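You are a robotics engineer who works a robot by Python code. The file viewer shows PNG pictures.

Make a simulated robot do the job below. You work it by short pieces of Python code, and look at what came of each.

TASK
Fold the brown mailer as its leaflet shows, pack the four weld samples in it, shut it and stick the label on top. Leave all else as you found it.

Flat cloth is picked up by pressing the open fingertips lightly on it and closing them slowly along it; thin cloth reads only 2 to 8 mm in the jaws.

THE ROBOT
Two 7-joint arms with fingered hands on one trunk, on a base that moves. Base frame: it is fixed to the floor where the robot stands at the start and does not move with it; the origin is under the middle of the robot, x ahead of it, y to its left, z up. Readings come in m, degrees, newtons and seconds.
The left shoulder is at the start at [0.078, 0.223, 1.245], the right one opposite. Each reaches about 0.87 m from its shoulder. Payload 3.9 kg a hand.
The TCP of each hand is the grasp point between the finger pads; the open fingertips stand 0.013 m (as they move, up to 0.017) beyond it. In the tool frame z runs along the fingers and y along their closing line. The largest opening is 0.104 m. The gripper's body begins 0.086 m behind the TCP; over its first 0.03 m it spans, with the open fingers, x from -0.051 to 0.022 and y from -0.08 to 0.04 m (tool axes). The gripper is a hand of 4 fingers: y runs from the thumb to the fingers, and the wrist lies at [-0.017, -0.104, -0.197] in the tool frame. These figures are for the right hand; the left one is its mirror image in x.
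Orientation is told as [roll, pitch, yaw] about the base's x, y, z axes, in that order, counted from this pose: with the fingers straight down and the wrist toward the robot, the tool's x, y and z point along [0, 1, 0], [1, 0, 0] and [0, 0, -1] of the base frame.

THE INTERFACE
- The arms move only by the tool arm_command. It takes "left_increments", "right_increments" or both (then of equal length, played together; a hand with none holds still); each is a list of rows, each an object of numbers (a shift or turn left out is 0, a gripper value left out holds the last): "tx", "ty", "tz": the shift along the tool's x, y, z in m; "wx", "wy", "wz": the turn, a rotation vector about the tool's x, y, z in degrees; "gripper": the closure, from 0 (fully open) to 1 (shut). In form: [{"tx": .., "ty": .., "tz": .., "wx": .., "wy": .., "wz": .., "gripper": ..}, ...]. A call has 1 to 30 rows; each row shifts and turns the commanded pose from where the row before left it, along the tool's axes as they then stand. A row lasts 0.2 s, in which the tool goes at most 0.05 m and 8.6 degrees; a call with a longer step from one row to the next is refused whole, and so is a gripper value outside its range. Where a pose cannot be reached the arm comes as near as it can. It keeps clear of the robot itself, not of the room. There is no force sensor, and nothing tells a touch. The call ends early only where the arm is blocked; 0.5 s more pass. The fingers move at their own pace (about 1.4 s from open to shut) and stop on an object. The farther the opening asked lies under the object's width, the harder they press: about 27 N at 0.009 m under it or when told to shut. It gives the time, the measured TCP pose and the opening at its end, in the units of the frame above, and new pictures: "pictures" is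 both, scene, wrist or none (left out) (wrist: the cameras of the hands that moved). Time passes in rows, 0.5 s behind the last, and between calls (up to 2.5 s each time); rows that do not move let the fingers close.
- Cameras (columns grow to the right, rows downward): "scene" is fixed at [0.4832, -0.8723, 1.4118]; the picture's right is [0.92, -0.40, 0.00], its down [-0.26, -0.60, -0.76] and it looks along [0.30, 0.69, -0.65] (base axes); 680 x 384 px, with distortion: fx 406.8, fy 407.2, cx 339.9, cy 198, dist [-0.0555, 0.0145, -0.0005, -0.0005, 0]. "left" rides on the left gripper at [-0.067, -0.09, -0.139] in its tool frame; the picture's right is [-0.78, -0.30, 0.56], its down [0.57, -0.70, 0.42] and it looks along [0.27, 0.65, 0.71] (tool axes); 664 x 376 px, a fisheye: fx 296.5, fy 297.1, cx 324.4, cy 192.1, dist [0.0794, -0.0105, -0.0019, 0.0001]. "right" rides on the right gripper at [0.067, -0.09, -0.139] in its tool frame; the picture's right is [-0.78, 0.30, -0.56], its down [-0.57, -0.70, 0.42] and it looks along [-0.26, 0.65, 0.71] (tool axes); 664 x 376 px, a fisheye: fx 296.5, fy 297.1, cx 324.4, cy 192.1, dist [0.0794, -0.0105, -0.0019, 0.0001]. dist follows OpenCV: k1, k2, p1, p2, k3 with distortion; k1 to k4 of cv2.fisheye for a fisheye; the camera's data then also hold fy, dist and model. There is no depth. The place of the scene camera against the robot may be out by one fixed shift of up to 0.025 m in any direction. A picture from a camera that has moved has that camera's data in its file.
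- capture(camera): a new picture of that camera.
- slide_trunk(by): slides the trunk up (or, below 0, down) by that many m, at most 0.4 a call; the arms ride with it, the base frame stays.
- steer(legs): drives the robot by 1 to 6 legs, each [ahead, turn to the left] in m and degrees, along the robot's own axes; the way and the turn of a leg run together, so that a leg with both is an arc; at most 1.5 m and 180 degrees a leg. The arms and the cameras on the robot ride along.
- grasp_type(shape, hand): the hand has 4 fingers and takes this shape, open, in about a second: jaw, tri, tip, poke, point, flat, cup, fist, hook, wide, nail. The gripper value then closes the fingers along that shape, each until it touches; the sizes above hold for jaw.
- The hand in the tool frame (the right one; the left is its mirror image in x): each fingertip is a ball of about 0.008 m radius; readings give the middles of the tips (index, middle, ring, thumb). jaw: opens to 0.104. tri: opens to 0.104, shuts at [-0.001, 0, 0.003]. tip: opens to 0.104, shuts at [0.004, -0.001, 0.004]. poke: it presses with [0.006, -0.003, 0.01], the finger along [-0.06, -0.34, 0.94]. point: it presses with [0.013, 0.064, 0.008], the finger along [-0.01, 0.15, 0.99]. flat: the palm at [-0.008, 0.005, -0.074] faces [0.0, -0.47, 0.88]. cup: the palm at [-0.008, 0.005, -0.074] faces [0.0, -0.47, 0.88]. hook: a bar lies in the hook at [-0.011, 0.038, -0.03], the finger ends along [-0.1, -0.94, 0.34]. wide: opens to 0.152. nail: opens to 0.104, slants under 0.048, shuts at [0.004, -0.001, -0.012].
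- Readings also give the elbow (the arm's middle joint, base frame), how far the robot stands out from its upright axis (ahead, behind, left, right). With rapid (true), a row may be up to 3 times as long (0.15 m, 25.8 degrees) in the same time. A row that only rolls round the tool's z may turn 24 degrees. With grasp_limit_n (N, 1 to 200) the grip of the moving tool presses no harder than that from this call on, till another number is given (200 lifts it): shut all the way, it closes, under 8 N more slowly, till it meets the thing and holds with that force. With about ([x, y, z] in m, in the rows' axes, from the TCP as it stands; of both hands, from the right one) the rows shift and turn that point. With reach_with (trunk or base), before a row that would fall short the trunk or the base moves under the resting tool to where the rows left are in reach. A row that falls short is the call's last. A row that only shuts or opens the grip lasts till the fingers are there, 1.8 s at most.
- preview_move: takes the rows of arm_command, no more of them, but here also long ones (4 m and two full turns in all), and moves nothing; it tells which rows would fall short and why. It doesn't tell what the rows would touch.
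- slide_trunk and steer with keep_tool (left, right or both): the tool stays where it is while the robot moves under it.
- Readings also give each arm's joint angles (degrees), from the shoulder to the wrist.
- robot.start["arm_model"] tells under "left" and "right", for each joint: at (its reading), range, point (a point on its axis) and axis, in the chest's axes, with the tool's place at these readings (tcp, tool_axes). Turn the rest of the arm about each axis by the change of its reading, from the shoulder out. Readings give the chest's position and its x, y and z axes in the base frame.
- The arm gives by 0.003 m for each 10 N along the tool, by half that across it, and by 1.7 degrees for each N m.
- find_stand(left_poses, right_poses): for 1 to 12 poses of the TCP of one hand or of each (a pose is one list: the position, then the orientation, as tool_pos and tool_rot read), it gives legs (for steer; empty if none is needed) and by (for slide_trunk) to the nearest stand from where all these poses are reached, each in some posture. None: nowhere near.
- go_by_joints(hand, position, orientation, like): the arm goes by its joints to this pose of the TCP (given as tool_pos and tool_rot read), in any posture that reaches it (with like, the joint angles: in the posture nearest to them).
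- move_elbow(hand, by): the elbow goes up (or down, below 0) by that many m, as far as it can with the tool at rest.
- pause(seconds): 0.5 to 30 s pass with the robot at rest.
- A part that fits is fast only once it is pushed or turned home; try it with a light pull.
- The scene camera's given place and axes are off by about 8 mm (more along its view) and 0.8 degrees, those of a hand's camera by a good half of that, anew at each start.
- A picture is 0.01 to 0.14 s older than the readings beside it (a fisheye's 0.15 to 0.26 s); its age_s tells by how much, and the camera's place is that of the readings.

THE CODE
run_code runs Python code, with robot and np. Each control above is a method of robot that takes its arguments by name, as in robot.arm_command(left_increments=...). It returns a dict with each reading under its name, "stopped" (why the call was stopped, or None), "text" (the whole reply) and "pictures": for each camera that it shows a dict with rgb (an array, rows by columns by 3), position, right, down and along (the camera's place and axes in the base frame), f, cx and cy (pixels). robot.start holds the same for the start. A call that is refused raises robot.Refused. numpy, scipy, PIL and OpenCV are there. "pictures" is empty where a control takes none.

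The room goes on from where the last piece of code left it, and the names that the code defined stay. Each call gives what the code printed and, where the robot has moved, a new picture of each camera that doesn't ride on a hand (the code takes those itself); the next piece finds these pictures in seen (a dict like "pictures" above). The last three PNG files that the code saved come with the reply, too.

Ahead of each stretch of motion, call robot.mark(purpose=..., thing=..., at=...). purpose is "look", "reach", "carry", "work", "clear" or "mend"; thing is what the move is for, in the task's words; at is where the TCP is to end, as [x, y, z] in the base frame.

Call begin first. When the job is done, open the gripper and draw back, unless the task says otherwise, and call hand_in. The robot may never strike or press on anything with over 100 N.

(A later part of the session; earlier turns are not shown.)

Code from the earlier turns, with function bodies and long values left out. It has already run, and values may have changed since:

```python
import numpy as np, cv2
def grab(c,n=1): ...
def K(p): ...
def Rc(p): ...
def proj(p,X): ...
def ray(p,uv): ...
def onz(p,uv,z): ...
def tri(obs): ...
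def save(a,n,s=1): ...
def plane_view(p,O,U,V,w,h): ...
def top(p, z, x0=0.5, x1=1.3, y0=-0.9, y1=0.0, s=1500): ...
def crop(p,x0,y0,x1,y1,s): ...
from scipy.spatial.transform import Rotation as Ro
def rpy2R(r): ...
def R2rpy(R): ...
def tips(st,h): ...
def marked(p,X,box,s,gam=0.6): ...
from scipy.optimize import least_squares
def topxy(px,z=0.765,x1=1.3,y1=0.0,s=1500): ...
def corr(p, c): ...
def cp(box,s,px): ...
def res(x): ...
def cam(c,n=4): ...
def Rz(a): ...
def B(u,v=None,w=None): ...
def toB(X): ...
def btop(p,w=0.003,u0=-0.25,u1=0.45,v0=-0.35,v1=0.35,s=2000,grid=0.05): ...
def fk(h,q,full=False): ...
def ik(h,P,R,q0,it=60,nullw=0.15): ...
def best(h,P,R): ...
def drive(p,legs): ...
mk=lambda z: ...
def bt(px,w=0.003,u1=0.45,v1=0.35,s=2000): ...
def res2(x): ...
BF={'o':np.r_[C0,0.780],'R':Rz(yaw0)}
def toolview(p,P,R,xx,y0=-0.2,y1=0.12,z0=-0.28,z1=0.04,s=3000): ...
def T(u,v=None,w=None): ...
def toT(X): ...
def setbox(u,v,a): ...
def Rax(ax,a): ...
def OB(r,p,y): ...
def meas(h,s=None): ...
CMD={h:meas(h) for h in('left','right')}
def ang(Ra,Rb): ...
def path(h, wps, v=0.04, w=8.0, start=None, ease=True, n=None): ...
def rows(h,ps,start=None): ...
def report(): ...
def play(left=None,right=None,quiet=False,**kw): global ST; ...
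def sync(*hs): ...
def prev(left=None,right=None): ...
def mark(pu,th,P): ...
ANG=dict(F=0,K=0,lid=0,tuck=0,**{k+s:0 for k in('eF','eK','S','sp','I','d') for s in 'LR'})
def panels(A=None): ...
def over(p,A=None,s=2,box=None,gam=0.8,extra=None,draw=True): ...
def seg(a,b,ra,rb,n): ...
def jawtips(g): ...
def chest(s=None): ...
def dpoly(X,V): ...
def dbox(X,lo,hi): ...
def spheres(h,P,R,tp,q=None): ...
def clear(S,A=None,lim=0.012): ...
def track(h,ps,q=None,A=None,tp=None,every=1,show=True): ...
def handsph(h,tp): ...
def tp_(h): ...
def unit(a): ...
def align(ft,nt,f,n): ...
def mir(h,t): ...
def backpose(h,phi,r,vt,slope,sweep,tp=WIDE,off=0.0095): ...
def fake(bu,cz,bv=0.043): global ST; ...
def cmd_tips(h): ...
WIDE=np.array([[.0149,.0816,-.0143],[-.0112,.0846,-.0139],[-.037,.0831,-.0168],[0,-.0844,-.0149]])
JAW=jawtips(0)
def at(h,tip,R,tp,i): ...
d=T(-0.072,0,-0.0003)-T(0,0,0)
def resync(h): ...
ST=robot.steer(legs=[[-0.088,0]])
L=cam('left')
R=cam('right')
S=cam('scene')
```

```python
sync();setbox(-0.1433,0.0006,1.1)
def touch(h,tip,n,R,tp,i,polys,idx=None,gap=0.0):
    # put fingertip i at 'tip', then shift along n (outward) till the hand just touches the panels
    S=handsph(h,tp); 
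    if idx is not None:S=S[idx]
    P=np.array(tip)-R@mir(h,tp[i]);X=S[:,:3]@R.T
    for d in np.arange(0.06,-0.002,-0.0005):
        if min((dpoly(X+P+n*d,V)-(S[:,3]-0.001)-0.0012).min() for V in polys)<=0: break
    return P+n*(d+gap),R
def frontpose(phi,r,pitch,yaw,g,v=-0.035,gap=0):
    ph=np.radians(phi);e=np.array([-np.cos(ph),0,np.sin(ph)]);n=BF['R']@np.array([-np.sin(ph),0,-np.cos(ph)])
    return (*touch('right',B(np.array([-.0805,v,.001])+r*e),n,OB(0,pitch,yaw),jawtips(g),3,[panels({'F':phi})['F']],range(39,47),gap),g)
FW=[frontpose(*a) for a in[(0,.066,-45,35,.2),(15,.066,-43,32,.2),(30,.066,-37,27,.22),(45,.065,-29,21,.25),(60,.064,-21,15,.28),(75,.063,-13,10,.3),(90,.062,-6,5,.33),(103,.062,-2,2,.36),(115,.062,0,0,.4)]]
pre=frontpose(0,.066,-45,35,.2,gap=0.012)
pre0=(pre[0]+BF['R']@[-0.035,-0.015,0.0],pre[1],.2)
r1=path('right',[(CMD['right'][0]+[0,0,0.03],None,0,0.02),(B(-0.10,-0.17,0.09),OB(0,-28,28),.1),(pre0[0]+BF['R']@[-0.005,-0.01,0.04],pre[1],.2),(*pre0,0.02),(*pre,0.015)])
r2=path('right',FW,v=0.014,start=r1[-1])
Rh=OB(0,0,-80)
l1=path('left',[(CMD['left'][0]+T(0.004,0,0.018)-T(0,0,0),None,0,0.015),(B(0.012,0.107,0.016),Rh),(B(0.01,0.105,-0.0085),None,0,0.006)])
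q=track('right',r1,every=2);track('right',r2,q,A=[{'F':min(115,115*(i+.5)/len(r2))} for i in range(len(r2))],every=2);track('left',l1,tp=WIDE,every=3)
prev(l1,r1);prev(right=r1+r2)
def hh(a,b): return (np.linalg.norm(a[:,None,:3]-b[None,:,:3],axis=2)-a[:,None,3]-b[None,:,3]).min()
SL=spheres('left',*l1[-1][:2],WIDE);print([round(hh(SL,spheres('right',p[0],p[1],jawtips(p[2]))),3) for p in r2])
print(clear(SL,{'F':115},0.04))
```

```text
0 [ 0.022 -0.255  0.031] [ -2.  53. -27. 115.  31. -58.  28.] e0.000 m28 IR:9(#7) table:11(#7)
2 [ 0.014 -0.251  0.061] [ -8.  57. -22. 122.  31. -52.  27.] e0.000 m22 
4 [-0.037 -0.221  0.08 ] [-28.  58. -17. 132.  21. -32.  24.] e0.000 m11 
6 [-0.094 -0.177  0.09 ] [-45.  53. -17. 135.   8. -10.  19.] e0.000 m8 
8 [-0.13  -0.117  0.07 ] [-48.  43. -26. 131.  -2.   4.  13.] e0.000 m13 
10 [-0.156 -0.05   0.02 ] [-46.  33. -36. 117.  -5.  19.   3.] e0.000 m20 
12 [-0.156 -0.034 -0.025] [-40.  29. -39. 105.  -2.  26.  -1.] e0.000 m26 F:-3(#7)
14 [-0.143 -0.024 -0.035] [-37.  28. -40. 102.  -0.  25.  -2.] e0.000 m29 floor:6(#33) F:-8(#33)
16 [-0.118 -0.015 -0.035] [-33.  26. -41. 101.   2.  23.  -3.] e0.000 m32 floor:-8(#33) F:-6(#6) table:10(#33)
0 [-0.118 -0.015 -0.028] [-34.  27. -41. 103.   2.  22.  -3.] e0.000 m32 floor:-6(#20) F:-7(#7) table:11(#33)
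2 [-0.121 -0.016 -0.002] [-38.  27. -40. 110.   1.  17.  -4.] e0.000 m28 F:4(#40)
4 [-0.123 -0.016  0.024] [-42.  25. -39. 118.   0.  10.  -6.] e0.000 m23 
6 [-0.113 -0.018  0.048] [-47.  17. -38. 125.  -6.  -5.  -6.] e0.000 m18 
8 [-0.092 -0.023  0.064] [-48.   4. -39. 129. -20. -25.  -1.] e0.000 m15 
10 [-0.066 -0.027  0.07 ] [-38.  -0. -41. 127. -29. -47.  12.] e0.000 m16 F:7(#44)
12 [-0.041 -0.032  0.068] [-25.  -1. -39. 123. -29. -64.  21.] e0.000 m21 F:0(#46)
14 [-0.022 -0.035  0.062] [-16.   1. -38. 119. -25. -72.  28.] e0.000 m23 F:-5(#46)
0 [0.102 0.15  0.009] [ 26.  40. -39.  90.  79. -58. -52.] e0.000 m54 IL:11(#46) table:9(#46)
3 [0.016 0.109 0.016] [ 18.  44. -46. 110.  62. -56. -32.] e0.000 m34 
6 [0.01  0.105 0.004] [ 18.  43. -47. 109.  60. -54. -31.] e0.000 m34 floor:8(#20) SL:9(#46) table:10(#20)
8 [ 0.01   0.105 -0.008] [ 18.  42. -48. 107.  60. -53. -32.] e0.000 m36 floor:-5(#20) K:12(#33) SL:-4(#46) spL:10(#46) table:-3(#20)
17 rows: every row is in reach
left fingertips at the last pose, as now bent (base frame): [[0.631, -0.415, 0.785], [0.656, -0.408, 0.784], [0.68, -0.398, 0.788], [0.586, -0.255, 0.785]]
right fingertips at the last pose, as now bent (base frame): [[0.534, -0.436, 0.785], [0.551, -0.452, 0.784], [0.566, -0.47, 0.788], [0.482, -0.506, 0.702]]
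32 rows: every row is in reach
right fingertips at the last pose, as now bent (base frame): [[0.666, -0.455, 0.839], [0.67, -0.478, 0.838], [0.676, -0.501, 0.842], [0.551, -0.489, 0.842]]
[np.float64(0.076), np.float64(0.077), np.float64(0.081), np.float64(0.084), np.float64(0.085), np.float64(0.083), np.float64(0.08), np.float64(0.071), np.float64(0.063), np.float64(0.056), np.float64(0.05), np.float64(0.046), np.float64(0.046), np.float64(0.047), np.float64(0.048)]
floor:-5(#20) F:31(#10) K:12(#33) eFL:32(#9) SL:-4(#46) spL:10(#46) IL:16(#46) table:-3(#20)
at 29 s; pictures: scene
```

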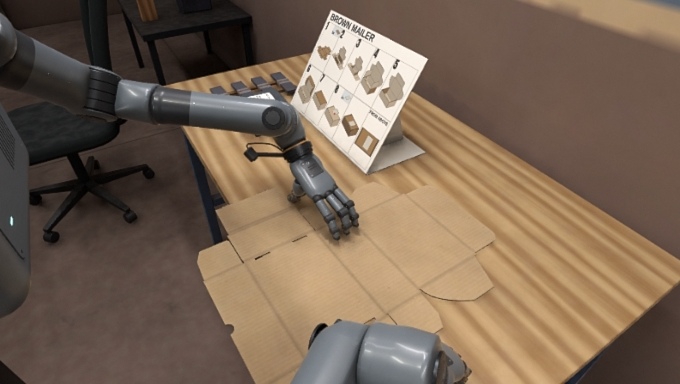

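```python
FW=[frontpose(*a) for a in[(0,.070,-55,28,0),(15,.069,-52,27,0),(30,.068,-44,24,.05),(45,.066,-34,20,.12),(60,.064,-24,15,.2),(75,.063,-15,10,.28),(90,.062,-7,5,.33),(103,.062,-2,2,.36),(115,.062,0,0,.4)]]
pre=frontpose(0,.070,-55,28,0,gap=0.008)
pre0=(pre[0]+BF['R']@[-0.028,-0.012,0.004],pre[1],0)
r1=path('right',[(CMD['right'][0]+[0,0,0.03],None,0,0.02),(B(-0.09,-0.17,0.085),OB(0,-33,24),0),(pre0[0]+BF['R']@[-0.002,-0.01,0.045],pre[1],0),(*pre0,0.02),(*pre,0.015)])
r2=path('right',FW,v=0.014,start=r1[-1])
q=track('right',r1,every=1);track('right',r2,q,A=[{'F':min(115,115*(i+.5)/len(r2))} for i in range(len(r2))],every=2)
prev(l1,r1);prev(right=r1+r2);print(toB(pre[0]+pre[1]@JAW[3]))
```

```text
0 [ 0.022 -0.255  0.032] [ -2.  53. -27. 115.  31. -58.  28.] e0.000 m28 IR:10(#7) table:12(#7)
1 [ 0.022 -0.255  0.05 ] [ -2.  55. -25. 118.  33. -60.  29.] e0.000 m26 
2 [ 0.015 -0.251  0.06 ] [ -9.  57. -22. 122.  30. -50.  28.] e0.000 m22 
3 [-0.004 -0.24   0.069] [-18.  56. -19. 126.  24. -41.  27.] e0.000 m17 
4 [-0.029 -0.223  0.077] [-28.  54. -17. 130.  16. -30.  27.] e0.000 m13 
5 [-0.056 -0.202  0.082] [-37.  50. -17. 132.   8. -19.  24.] e0.000 m11 
6 [-0.081 -0.18   0.085] [-44.  45. -18. 132.   1.  -7.  21.] e0.000 m12 
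7 [-0.101 -0.153  0.084] [-48.  40. -21. 130.  -4.   4.  18.] e0.000 m14 
8 [-0.123 -0.111  0.076] [-51.  32. -26. 126.  -8.  13.  12.] e0.000 m14 
9 [-0.142 -0.068  0.064] [-52.  27. -31. 121. -10.  22.   5.] e0.000 m14 
10 [-0.151 -0.042  0.05 ] [-50.  24. -35. 113.  -8.  32.   1.] e0.000 m16 F:10(#46)
11 [-0.15  -0.037  0.03 ] [-47.  23. -36. 109.  -6.  35.  -2.] e0.000 m18 
12 [-0.149 -0.033  0.008] [-44.  22. -37. 104.  -4.  37.  -4.] e0.000 m21 
13 [-0.145 -0.028  0.002] [-43.  22. -38. 102.  -2.  37.  -5.] e0.000 m23 
14 [-0.13  -0.022 -0.   ] [-40.  21. -38. 101.  -1.  35.  -6.] e0.000 m25 F:11(#42)
15 [-0.121 -0.019 -0.   ] [-39.  21. -38. 101.   1.  34.  -7.] e0.000 m27 F:2(#41)
0 [-0.121 -0.019  0.006] [-39.  21. -39. 103.   2.  33.  -7.] e0.000 m26 F:3(#41)
2 [-0.122 -0.019  0.033] [-43.  23. -39. 112.   2.  26.  -9.] e0.000 m22 F:7(#42)
4 [-0.113 -0.019  0.057] [-49.  17. -38. 123.  -0.   7. -12.] e0.000 m17 F:9(#43)
6 [-0.092 -0.021  0.068] [-51.   3. -39. 129. -12. -18. -10.] e0.000 m14 F:6(#44)
8 [-0.067 -0.027  0.072] [-43.  -5. -40. 127. -28. -41.   5.] e0.000 m16 F:1(#44)
10 [-0.041 -0.032  0.069] [-27.  -4. -38. 123. -30. -62.  18.] e0.000 m18 F:-4(#45)
12 [-0.022 -0.035  0.062] [-17.  -1. -37. 119. -26. -72.  26.] e0.000 m21 F:-6(#46)
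16 rows: every row is in reach
left fingertips at the last pose, as now bent (base frame): [[0.631, -0.415, 0.785], [0.656, -0.408, 0.784], [0.68, -0.398, 0.788], [0.586, -0.255, 0.785]]
right fingertips at the last pose, as now bent (base frame): [[0.531, -0.448, 0.827], [0.546, -0.466, 0.826], [0.559, -0.486, 0.829], [0.484, -0.501, 0.73]]
29 rows: every row is in reach
right fingertips at the last pose, as now bent (base frame): [[0.666, -0.455, 0.839], [0.671, -0.478, 0.838], [0.676, -0.501, 0.842], [0.551, -0.489, 0.841]]
[-0.1505 -0.035  -0.05  ]
at 29 s; pictures: scene
```

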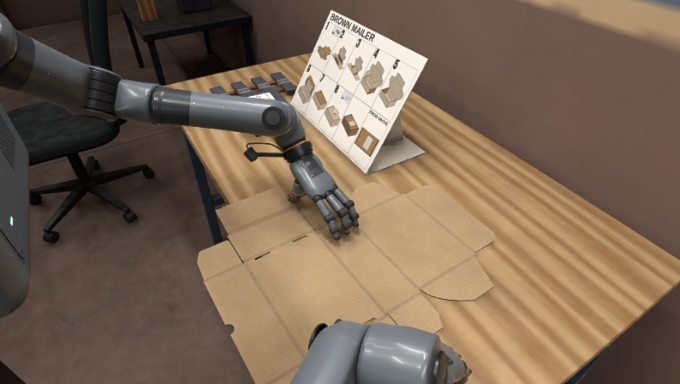

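```python
mark('reach','brown mailer (front wall)',r1[-1][0])
play(l1,r1);print(toB(tips(ST,'left')));print(toB(tips(ST,'right')))
def look(A=None,sbox=(140,60,560,384),n=4,draw=True):
    global L,R,S
    L=cam('left',n);R=cam('right',n);S=cam('scene',n)
    save(over(L,A,draw=draw),'l.png');save(over(R,A,draw=draw),'r.png');save(over(S,A,3,sbox,draw=draw),'s.png')
look()
```

```text
TEXT ["left joints allow a turn about the tool's z of: [180.0, -110.0]", "right joints allow a turn about the tool's z of: [30.0, -110.0]"]
left B [ 0.0115  0.1065 -0.0044] err mm [1.5 1.5 4.1] deg 0.7 w 0.1521 q [16.8, 41.7, -46.5, 107.8, 59.9, -54.2, -33.6]
right B [-0.121  -0.0197 -0.0004] err mm [-0.2 -0.5 -0.1] deg 0.2 w 0.1037 q [-39.3, 20.4, -38.2, 101.1, 0.3, 34.4, -6.6]
[[ 0.0106  0.0237  0.0107]
 [ 0.0365  0.0253  0.0108]
 [ 0.062   0.0311  0.0134]
 [-0.0035  0.189   0.0098]]
[[-0.0937  0.0085  0.0464]
 [-0.0824 -0.012   0.048 ]
 [-0.0741 -0.0347  0.0481]
 [-0.1511 -0.0356 -0.0503]]
at 33 s; pictures: scene, l.png, r.png, s.png
```

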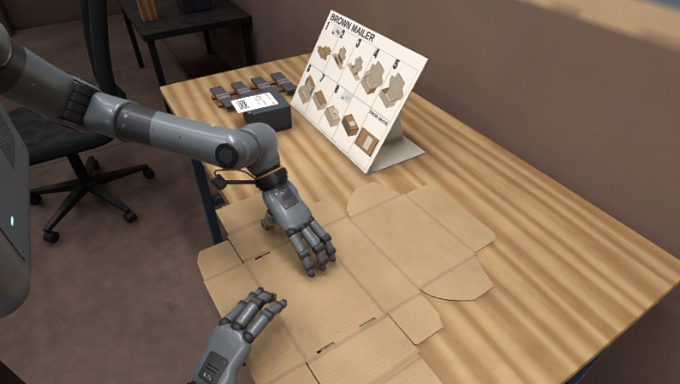

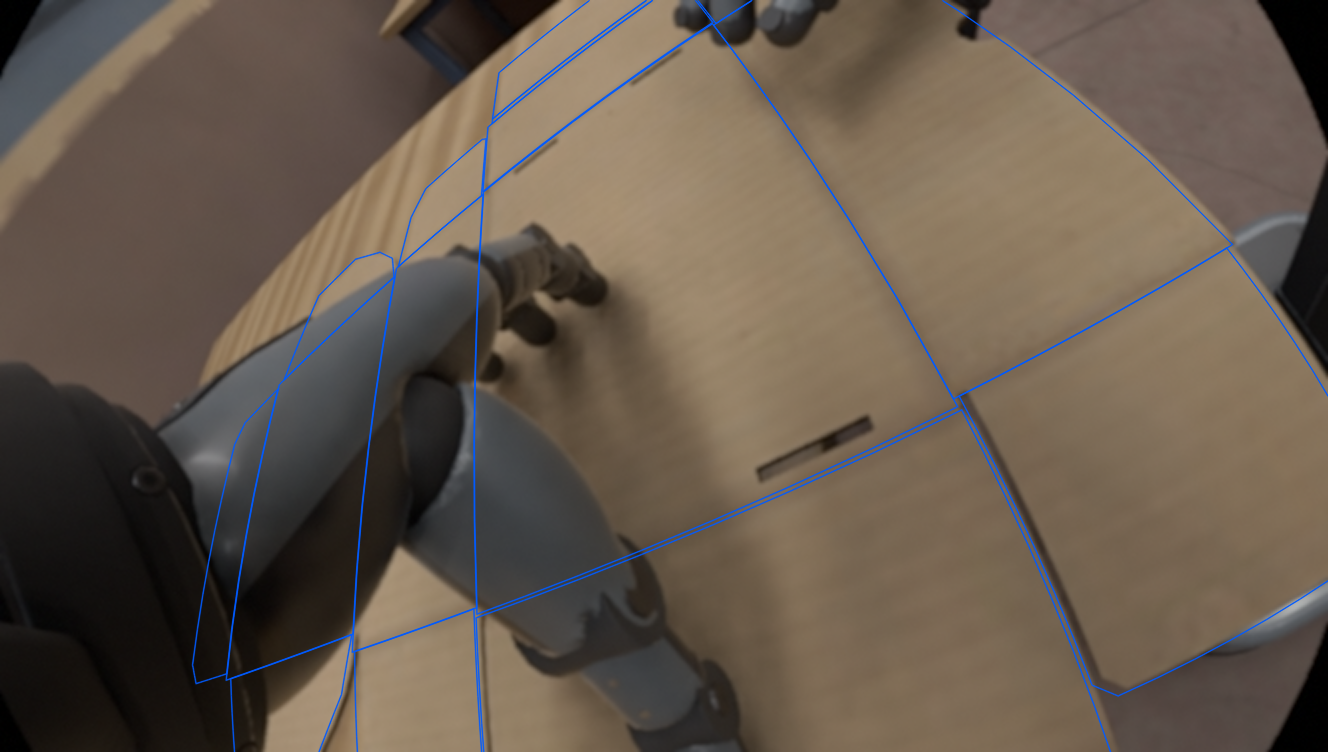

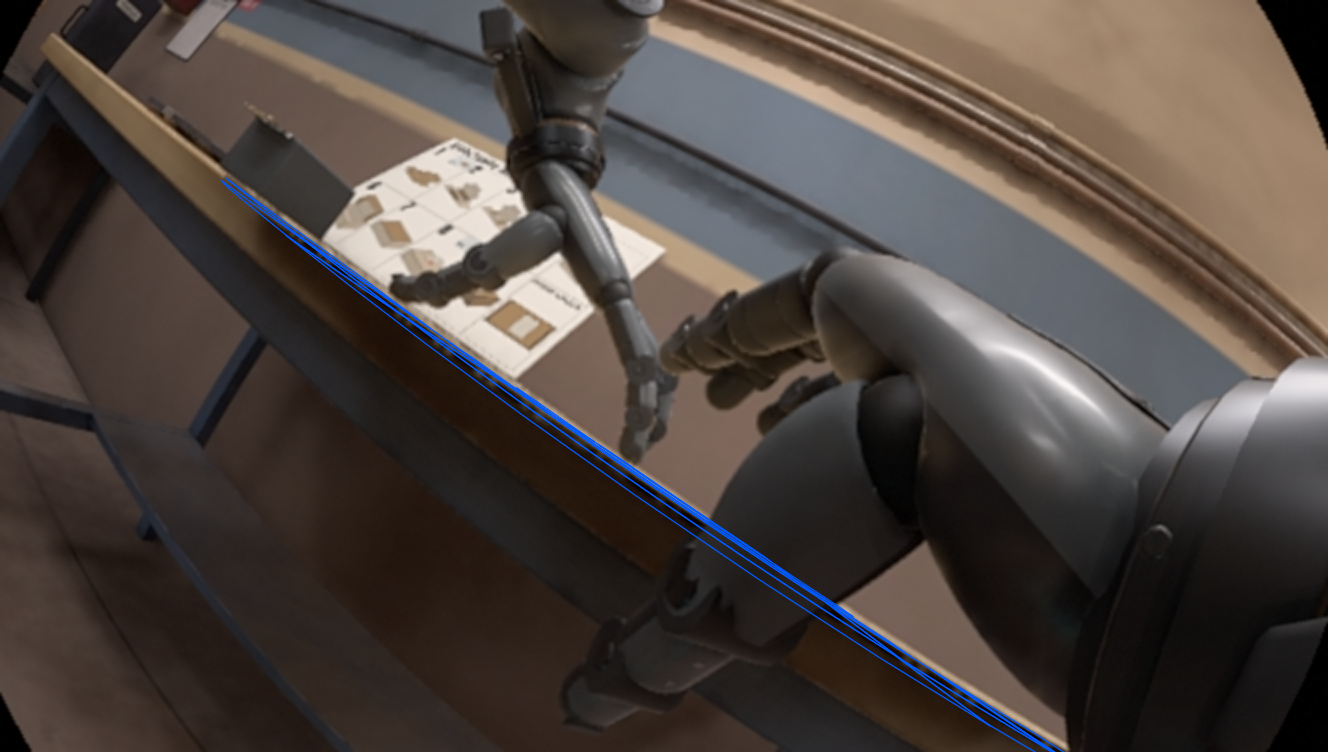

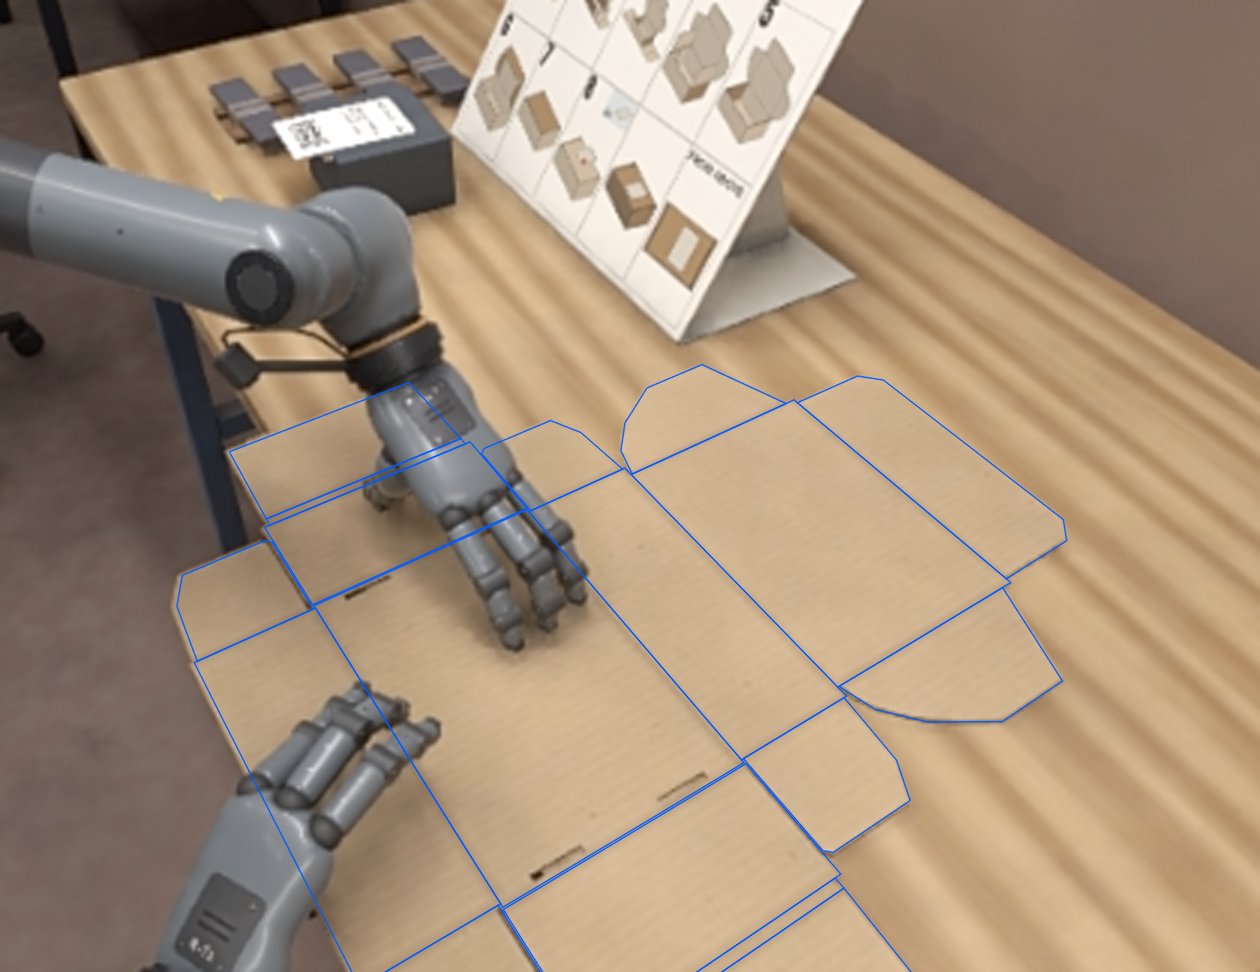

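```python
Rlow=cam('right',10);Slow=cam('scene',10);Lwide=(meas('left'),tp_('left'))
mark('work','brown mailer (fold the front wall up)',r2[-1][0])
play(right=r2)
La=cam('left');Sa=cam('scene')
back=frontpose(80,.062,0,0,.33)
play(right=path('right',[back],v=0.012))
look({'F':90})
save(np.vstack([over(La,{'F':115},1.5),over(L,{'F':90},1.5)]),'l.png')
```

```text
TEXT ["right joints allow a turn about the tool's z of: [40.0, -270.0]"]
left B [ 0.0119  0.1061 -0.0043] err mm [1.9 1.1 4.2] deg 0.7 w 0.1521 q [16.7, 41.7, -46.4, 107.8, 59.7, -54.1, -33.3]
right B [-0.0214 -0.0363  0.0637] err mm [ 0.6 -1.3  1.3] deg 0.1 w 0.0679 q [-11.0, 11.1, -41.5, 120.4, -20.9, -75.3, 37.2]
TEXT ["right joints allow a turn about the tool's z of: [40.0, -330.0]"]
left B [ 0.0117  0.1061 -0.0044] err mm [1.7 1.1 4.1] deg 0.7 w 0.1521 q [16.7, 41.7, -46.4, 107.8, 59.6, -54.1, -33.2]
right B [-0.0618 -0.0355  0.062 ] err mm [ 1.1 -0.5  0.9] deg 0.1 w 0.0704 q [-18.1, 13.6, -44.9, 125.4, -25.1, -73.7, 38.7]
at 38 s; pictures: scene, r.png, s.png, l.png
```

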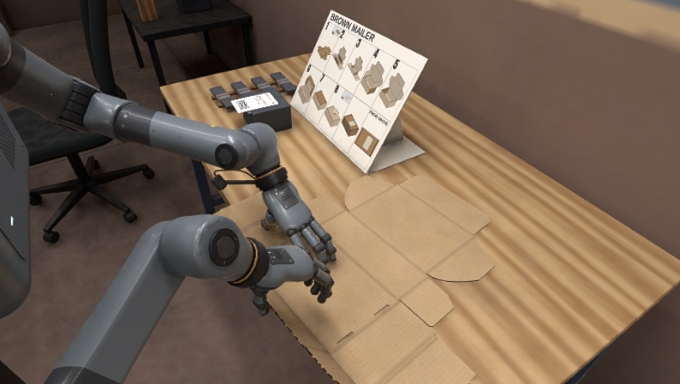

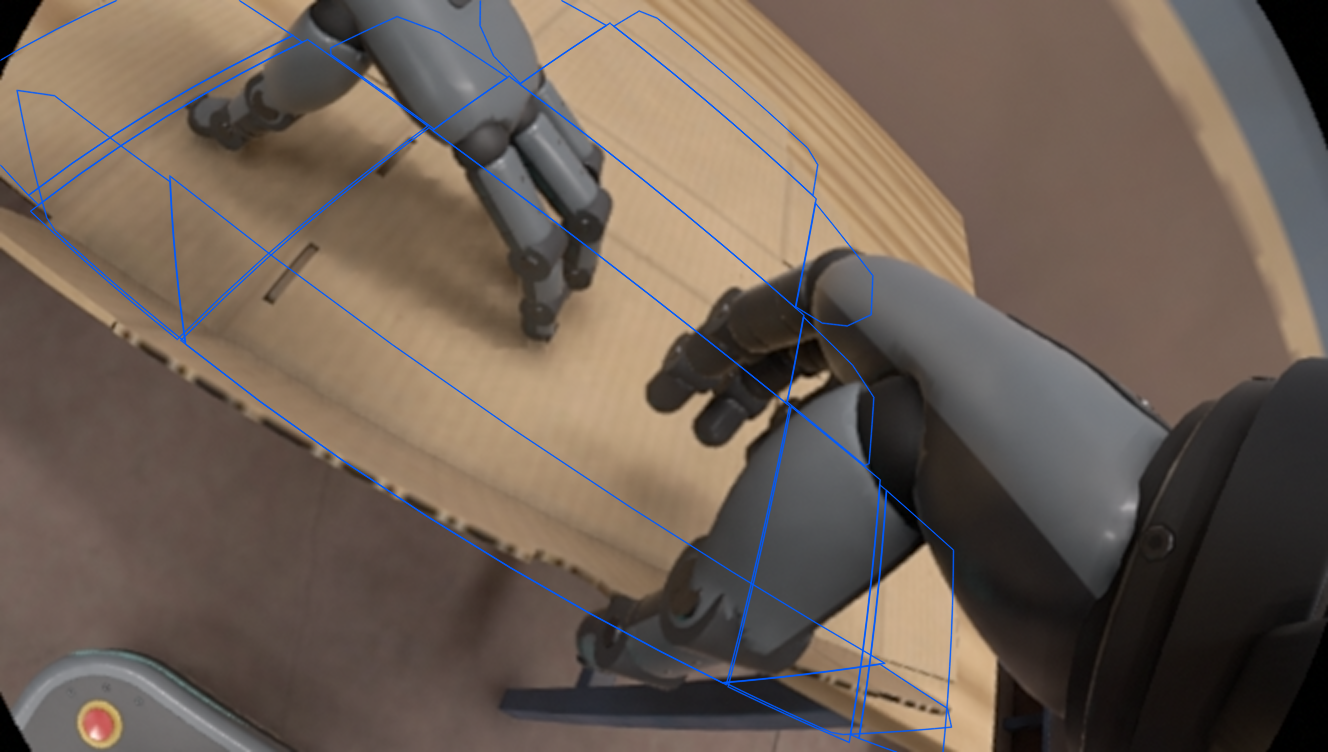

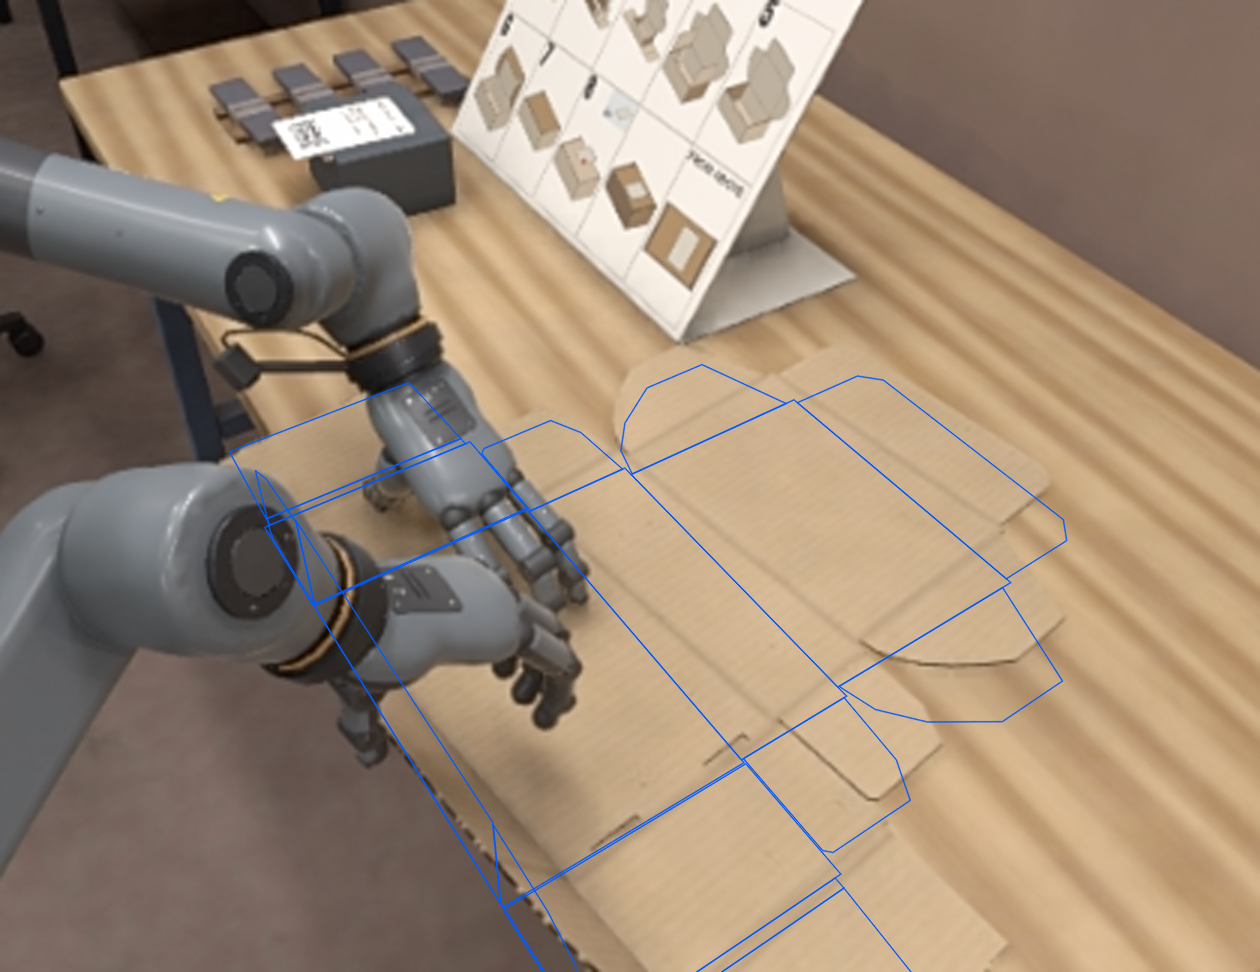

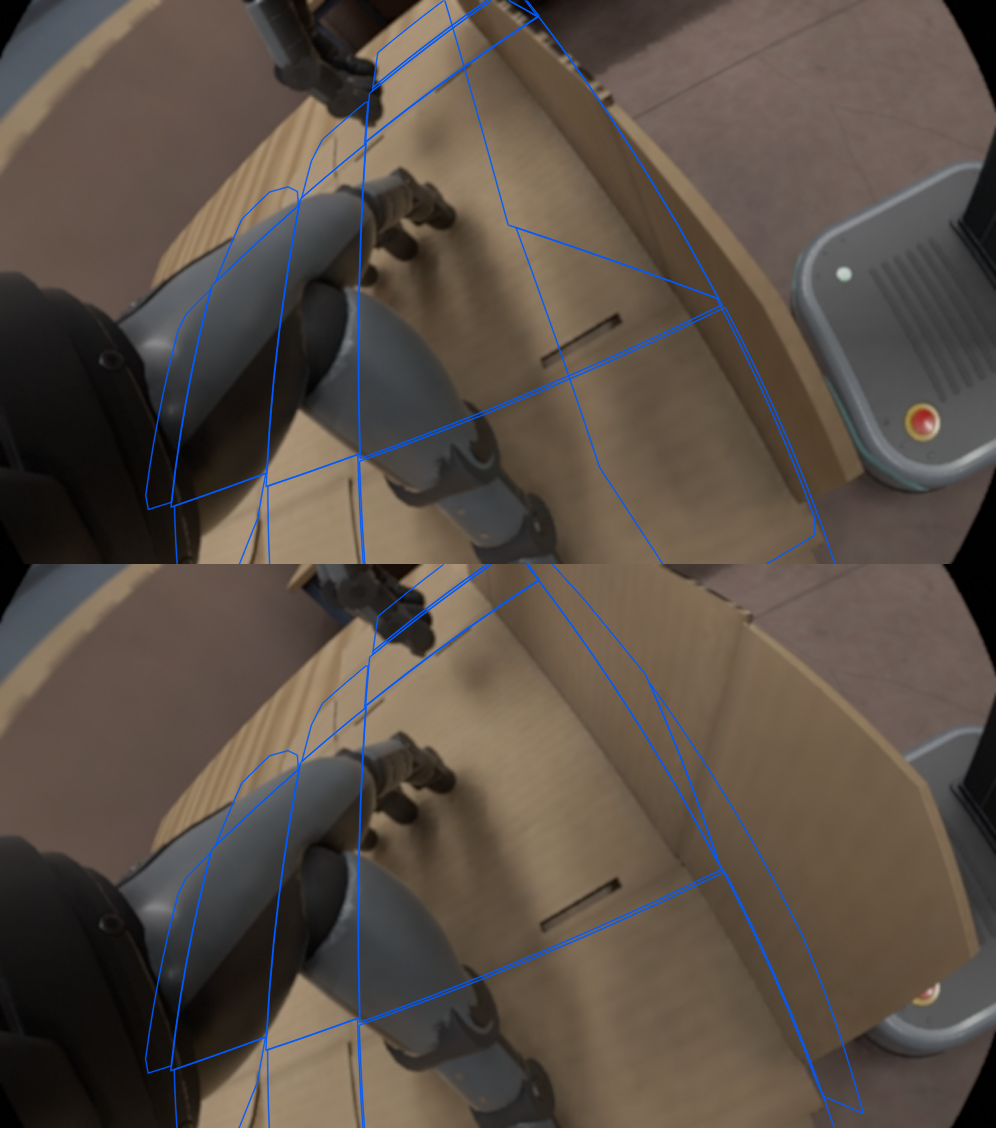

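```python
def xf(A=None):
    A={**ANG,**(A or {})};o={}
    def ch(par,pt,ax,a):
        R,t=par;Ri=cv2.Rodrigues(np.array(ax,float)*np.radians(a))[0];pt=np.array([*pt,0.001]);return (R@Ri,R@(pt-Ri@pt)+t)
    I=(np.eye(3),np.zeros(3));o['floor']=I
    o['F']=ch(I,(-.0805,0),(0,1,0),A['F']);o['K']=ch(I,(.0805,0),(0,-1,0),A['K']);o['lid']=ch(o['K'],(.162,0),(0,-1,0),A['lid']);o['tuck']=ch(o['lid'],(.316,0),(0,-1,0),A['tuck'])
    for n,s in(('L',1),('R',-1)):
        o['eF'+n]=ch(o['F'],(0,s*.12),(s,0,0),A['eF'+n]);o['eK'+n]=ch(o['K'],(0,s*.12),(s,0,0),A['eK'+n])
        o['S'+n]=ch(I,(0,s*.1235),(s,0,0),A['S'+n]);o['sp'+n]=ch(o['S'+n],(0,s*.206),(s,0,0),A['sp'+n]);o['I'+n]=ch(o['sp'+n],(0,s*.213),(s,0,0),A['I'+n]);o['d'+n]=ch(o['lid'],(0,s*.112),(s,0,0),A['d'+n])
    return o
def mp(n,u,v,w=0.001,A=None): R_,t=xf(A)[n];return B(R_@[u,v,w]+t)
BOX=[-0.1433,0.0006,1.1]
def fit(obs,free,pose=True,A=None,apply=True):
    # obs: (camera, pixel, panel, u, v[, w])
    global BOX
    A={**ANG,**(A or {})};x0=np.r_[BOX,[A[k] for k in free]]
    def f(x):
        setbox(*x[:3]);X=xf({**A,**dict(zip(free,x[3:]))});r=[]
        for o in obs: R_,t=X[o[2]];r+=list(proj(o[0],B(R_@[o[3],o[4],o[5] if len(o)>5 else 0.002]+t))[0]-o[1])
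        return np.r_[r,(x[:3]-x0[:3])*np.array([1,1,.01])*(1 if pose else 1e5),(x[3:]-x0[3:])*0.002]
    s=least_squares(f,x0,x_scale=np.r_[.001,.001,.3,np.ones(len(free))]);x=s.x
    print('box',x[:3],dict(zip(free,np.round(x[3:],1).tolist())),'res',np.round(s.fun[:2*len(obs)],1))
    if apply: BOX=list(x[:3]);ANG.update(zip(free,map(float,x[3:])))
    setbox(*BOX)
def px(x,y,s=2,o=(0,0)): return cp(o,s,(x,y))
sp_=lambda x,y:px(x,y,3,(140,60))
fit([(R,px(314,247),'floor',-.0255,.1167),(R,px(269,300),'floor',-.0585,.1167),(R,px(381,174),'floor',.0255,.1167),(S,sp_(592,851),'floor',-.0585,-.1165),(S,sp_(638,818),'floor',-.0255,-.1165),(S,sp_(704,765),'floor',.0255,-.1165),(S,sp_(746,736),'floor',.0585,-.1165),
(L,px(543,928-564,1.5),'floor',-.0255,.1167),(L,px(618,883-564,1.5),'floor',-.0585,.1167),
(R,px(115,328),'F',-.162,.12,.001),(L,px(749,617-564,1.5),'F',-.162,.12,.001),(L,px(922,783-564,1.5),'eFL',-.156,.17,.001),(L,px(976,955-564,1.5),'eFL',-.144,.194,.001)],['F','eFL'],A={'F':60})
fit([(La,px(607,100,1.5),'F',-.162,.12,.001),(La,px(543,364,1.5),'floor',-.0255,.1167),(La,px(618,319,1.5),'floor',-.0585,.1167)],['F'],apply=False)
look();print(clear(spheres('right',*meas('right'),tp_('right'))));print(toB(tips(ST,'left')),toB(tips(ST,'right')))
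```

```text
box [-0.1206  0.0013  7.3668] {'F': 59.9, 'eFL': 1.9} res [ 0.6 -2.8 -1.  -0.7 -0.8 -1.2  0.7 -0.2  0.6 -0.7  0.8  0.2  0.4 -0.5 -2.9 -0.9  0.1 -2.2  0.8 -4.9  4.3 -4.3  1.4  2.  -2.5 -2.6]
box [-0.1214  0.0022  7.0854] {'F': 86.4} res [-0.  -0.1 -1.8  0.6  1.6 -0.6]
F:0(#45)
[[-0.0088  0.0241  0.0107]
 [ 0.0173  0.0234  0.0095]
 [ 0.0431  0.0262  0.0134]
 [-0.0055  0.1904  0.0099]] [[-0.0451 -0.0199  0.0577]
 [-0.0469 -0.0417  0.0579]
 [-0.0498 -0.0628  0.0612]
 [-0.1319 -0.0204  0.0585]]
at 38 s; pictures: l.png, r.png, s.png
```

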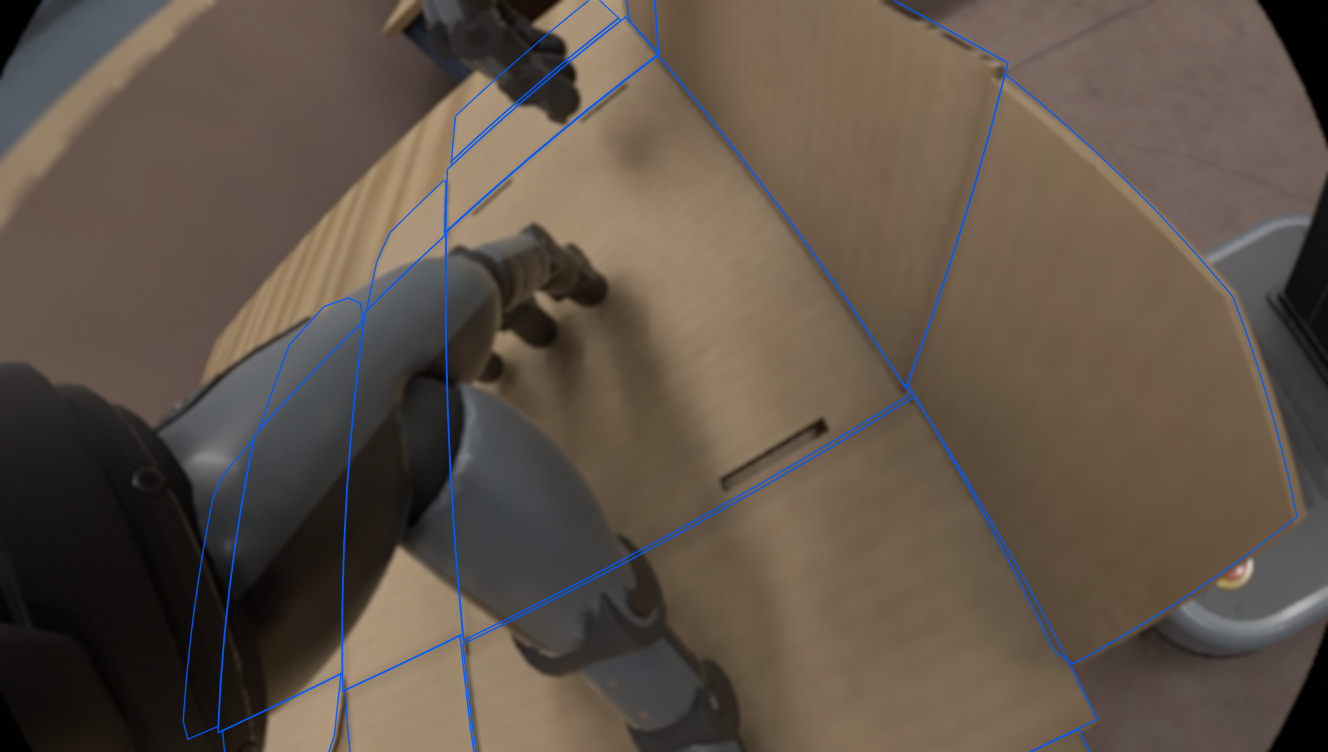

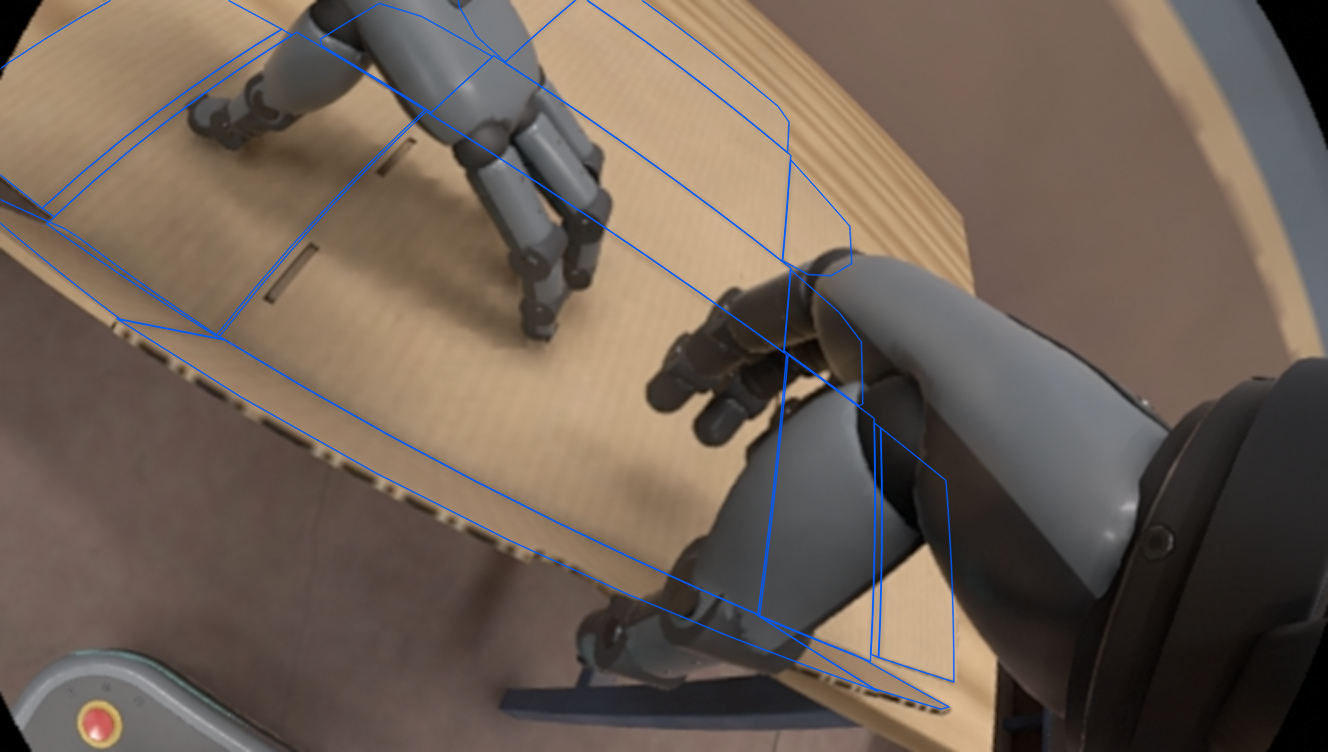

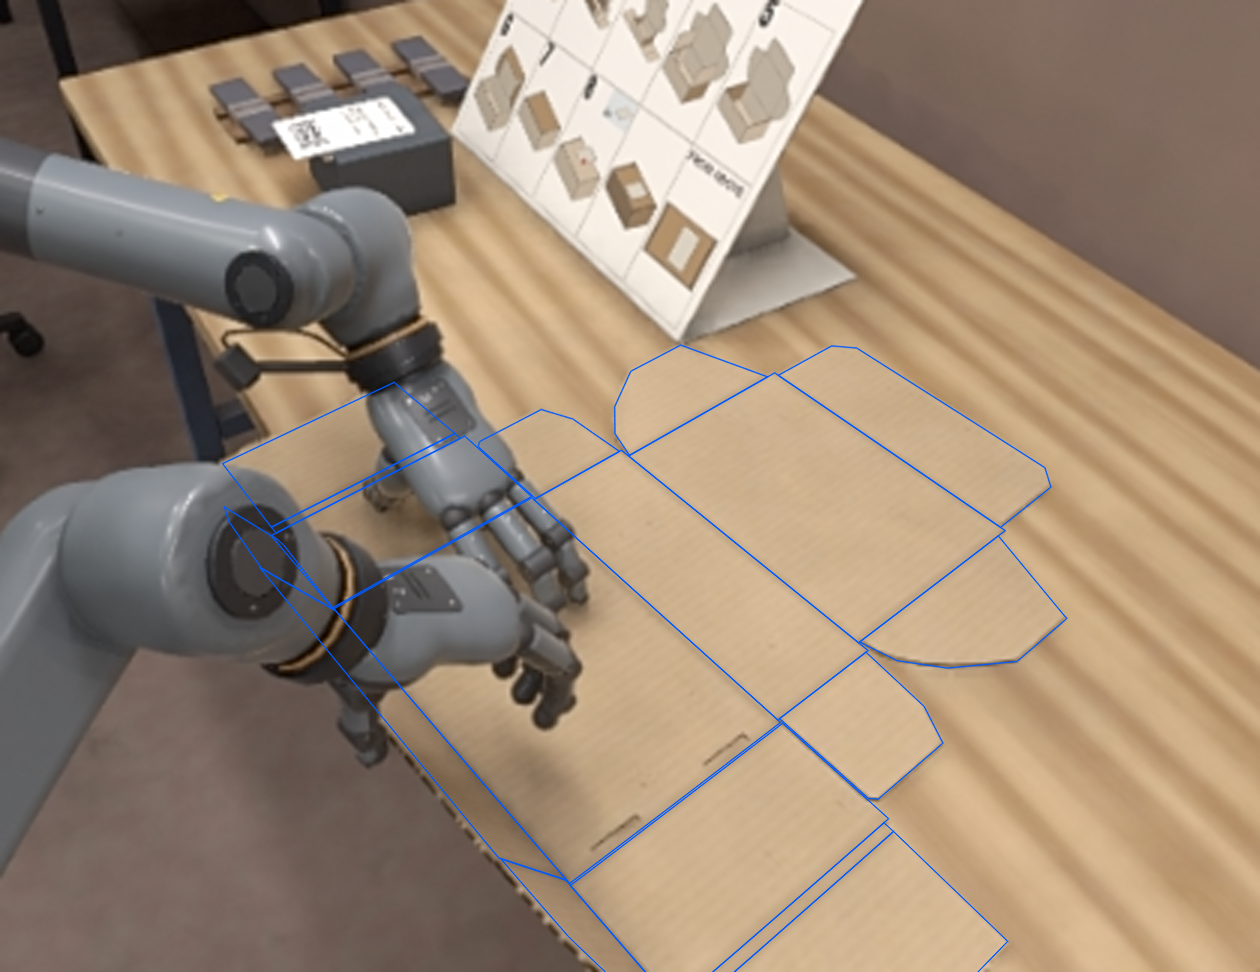

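```python
def rebox(du,dv,da):
    global BOX
    o=toT(B(du,dv,0));BOX=[o[0],o[1],BOX[2]+da];setbox(*BOX)
rebox(-0.001,0,0);ANG['F']=58.;ANG['eFL']=2.
Rh=OB(0,4,-84);PL=B(0.02,0.10,-0.0150)
print(toB(PL+mir('left',WIDE)@Rh.T))
SL=spheres('left',PL+[0,0,0.008],OB(0,0,-84),WIDE)
for a in(115,125,135):print(a,clear(SL,{'F':a},0.03))
l1=path('left',[(CMD['left'][0]+[0,0,0.012],None,0,0.008),(B(0.02,0.10,0.004),OB(0,0,-84),0,0.012),(PL,Rh,0,0.006)])
mark('mend','brown mailer (hold the floor down)',PL)
play(l1);print(toB(tips(ST,'left')));print(ST['left_fingertips']);look()
```

```text
[[ 0.0138  0.0165 -0.0064]
 [ 0.0401  0.0163 -0.007 ]
 [ 0.0656  0.0203 -0.004 ]
 [ 0.0113  0.1827  0.0058]]
115 floor:-3(#20) K:8(#33) SL:-2(#46) spL:14(#46) IL:21(#46) table:-1(#20)
125 floor:-3(#20) K:8(#33) SL:-2(#46) spL:14(#46) IL:21(#46) table:-1(#20)
135 floor:-3(#20) F:21(#12) K:8(#33) eFL:29(#41) SL:-2(#46) spL:14(#46) IL:21(#46) table:-1(#20)
TEXT ["left joints allow a turn about the tool's z of: [170.0, -100.0]"]
left B [ 0.022   0.1013 -0.004 ] err mm [ 2.   1.3 11. ] deg 3.3 w 0.1521 q [19.8, 39.3, -47.0, 103.9, 58.1, -54.9, -31.1]
right B [-0.0903 -0.0233  0.0609] err mm [-2.3  2.4 -0.2] deg 0.1 w 0.0667 q [-18.1, 13.5, -45.0, 125.3, -25.1, -73.8, 38.8]
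[[0.0161 0.0173 0.0099]
 [0.0413 0.0178 0.0106]
 [0.0673 0.0223 0.0121]
 [0.0126 0.185  0.0114]]
[[-0.0145, 0.0827, -0.0152], [0.0107, 0.0848, -0.0157], [0.037, 0.0831, -0.0168], [-0.0005, -0.0844, -0.0142]]
at 40 s; pictures: scene, l.png, r.png, s.png
```

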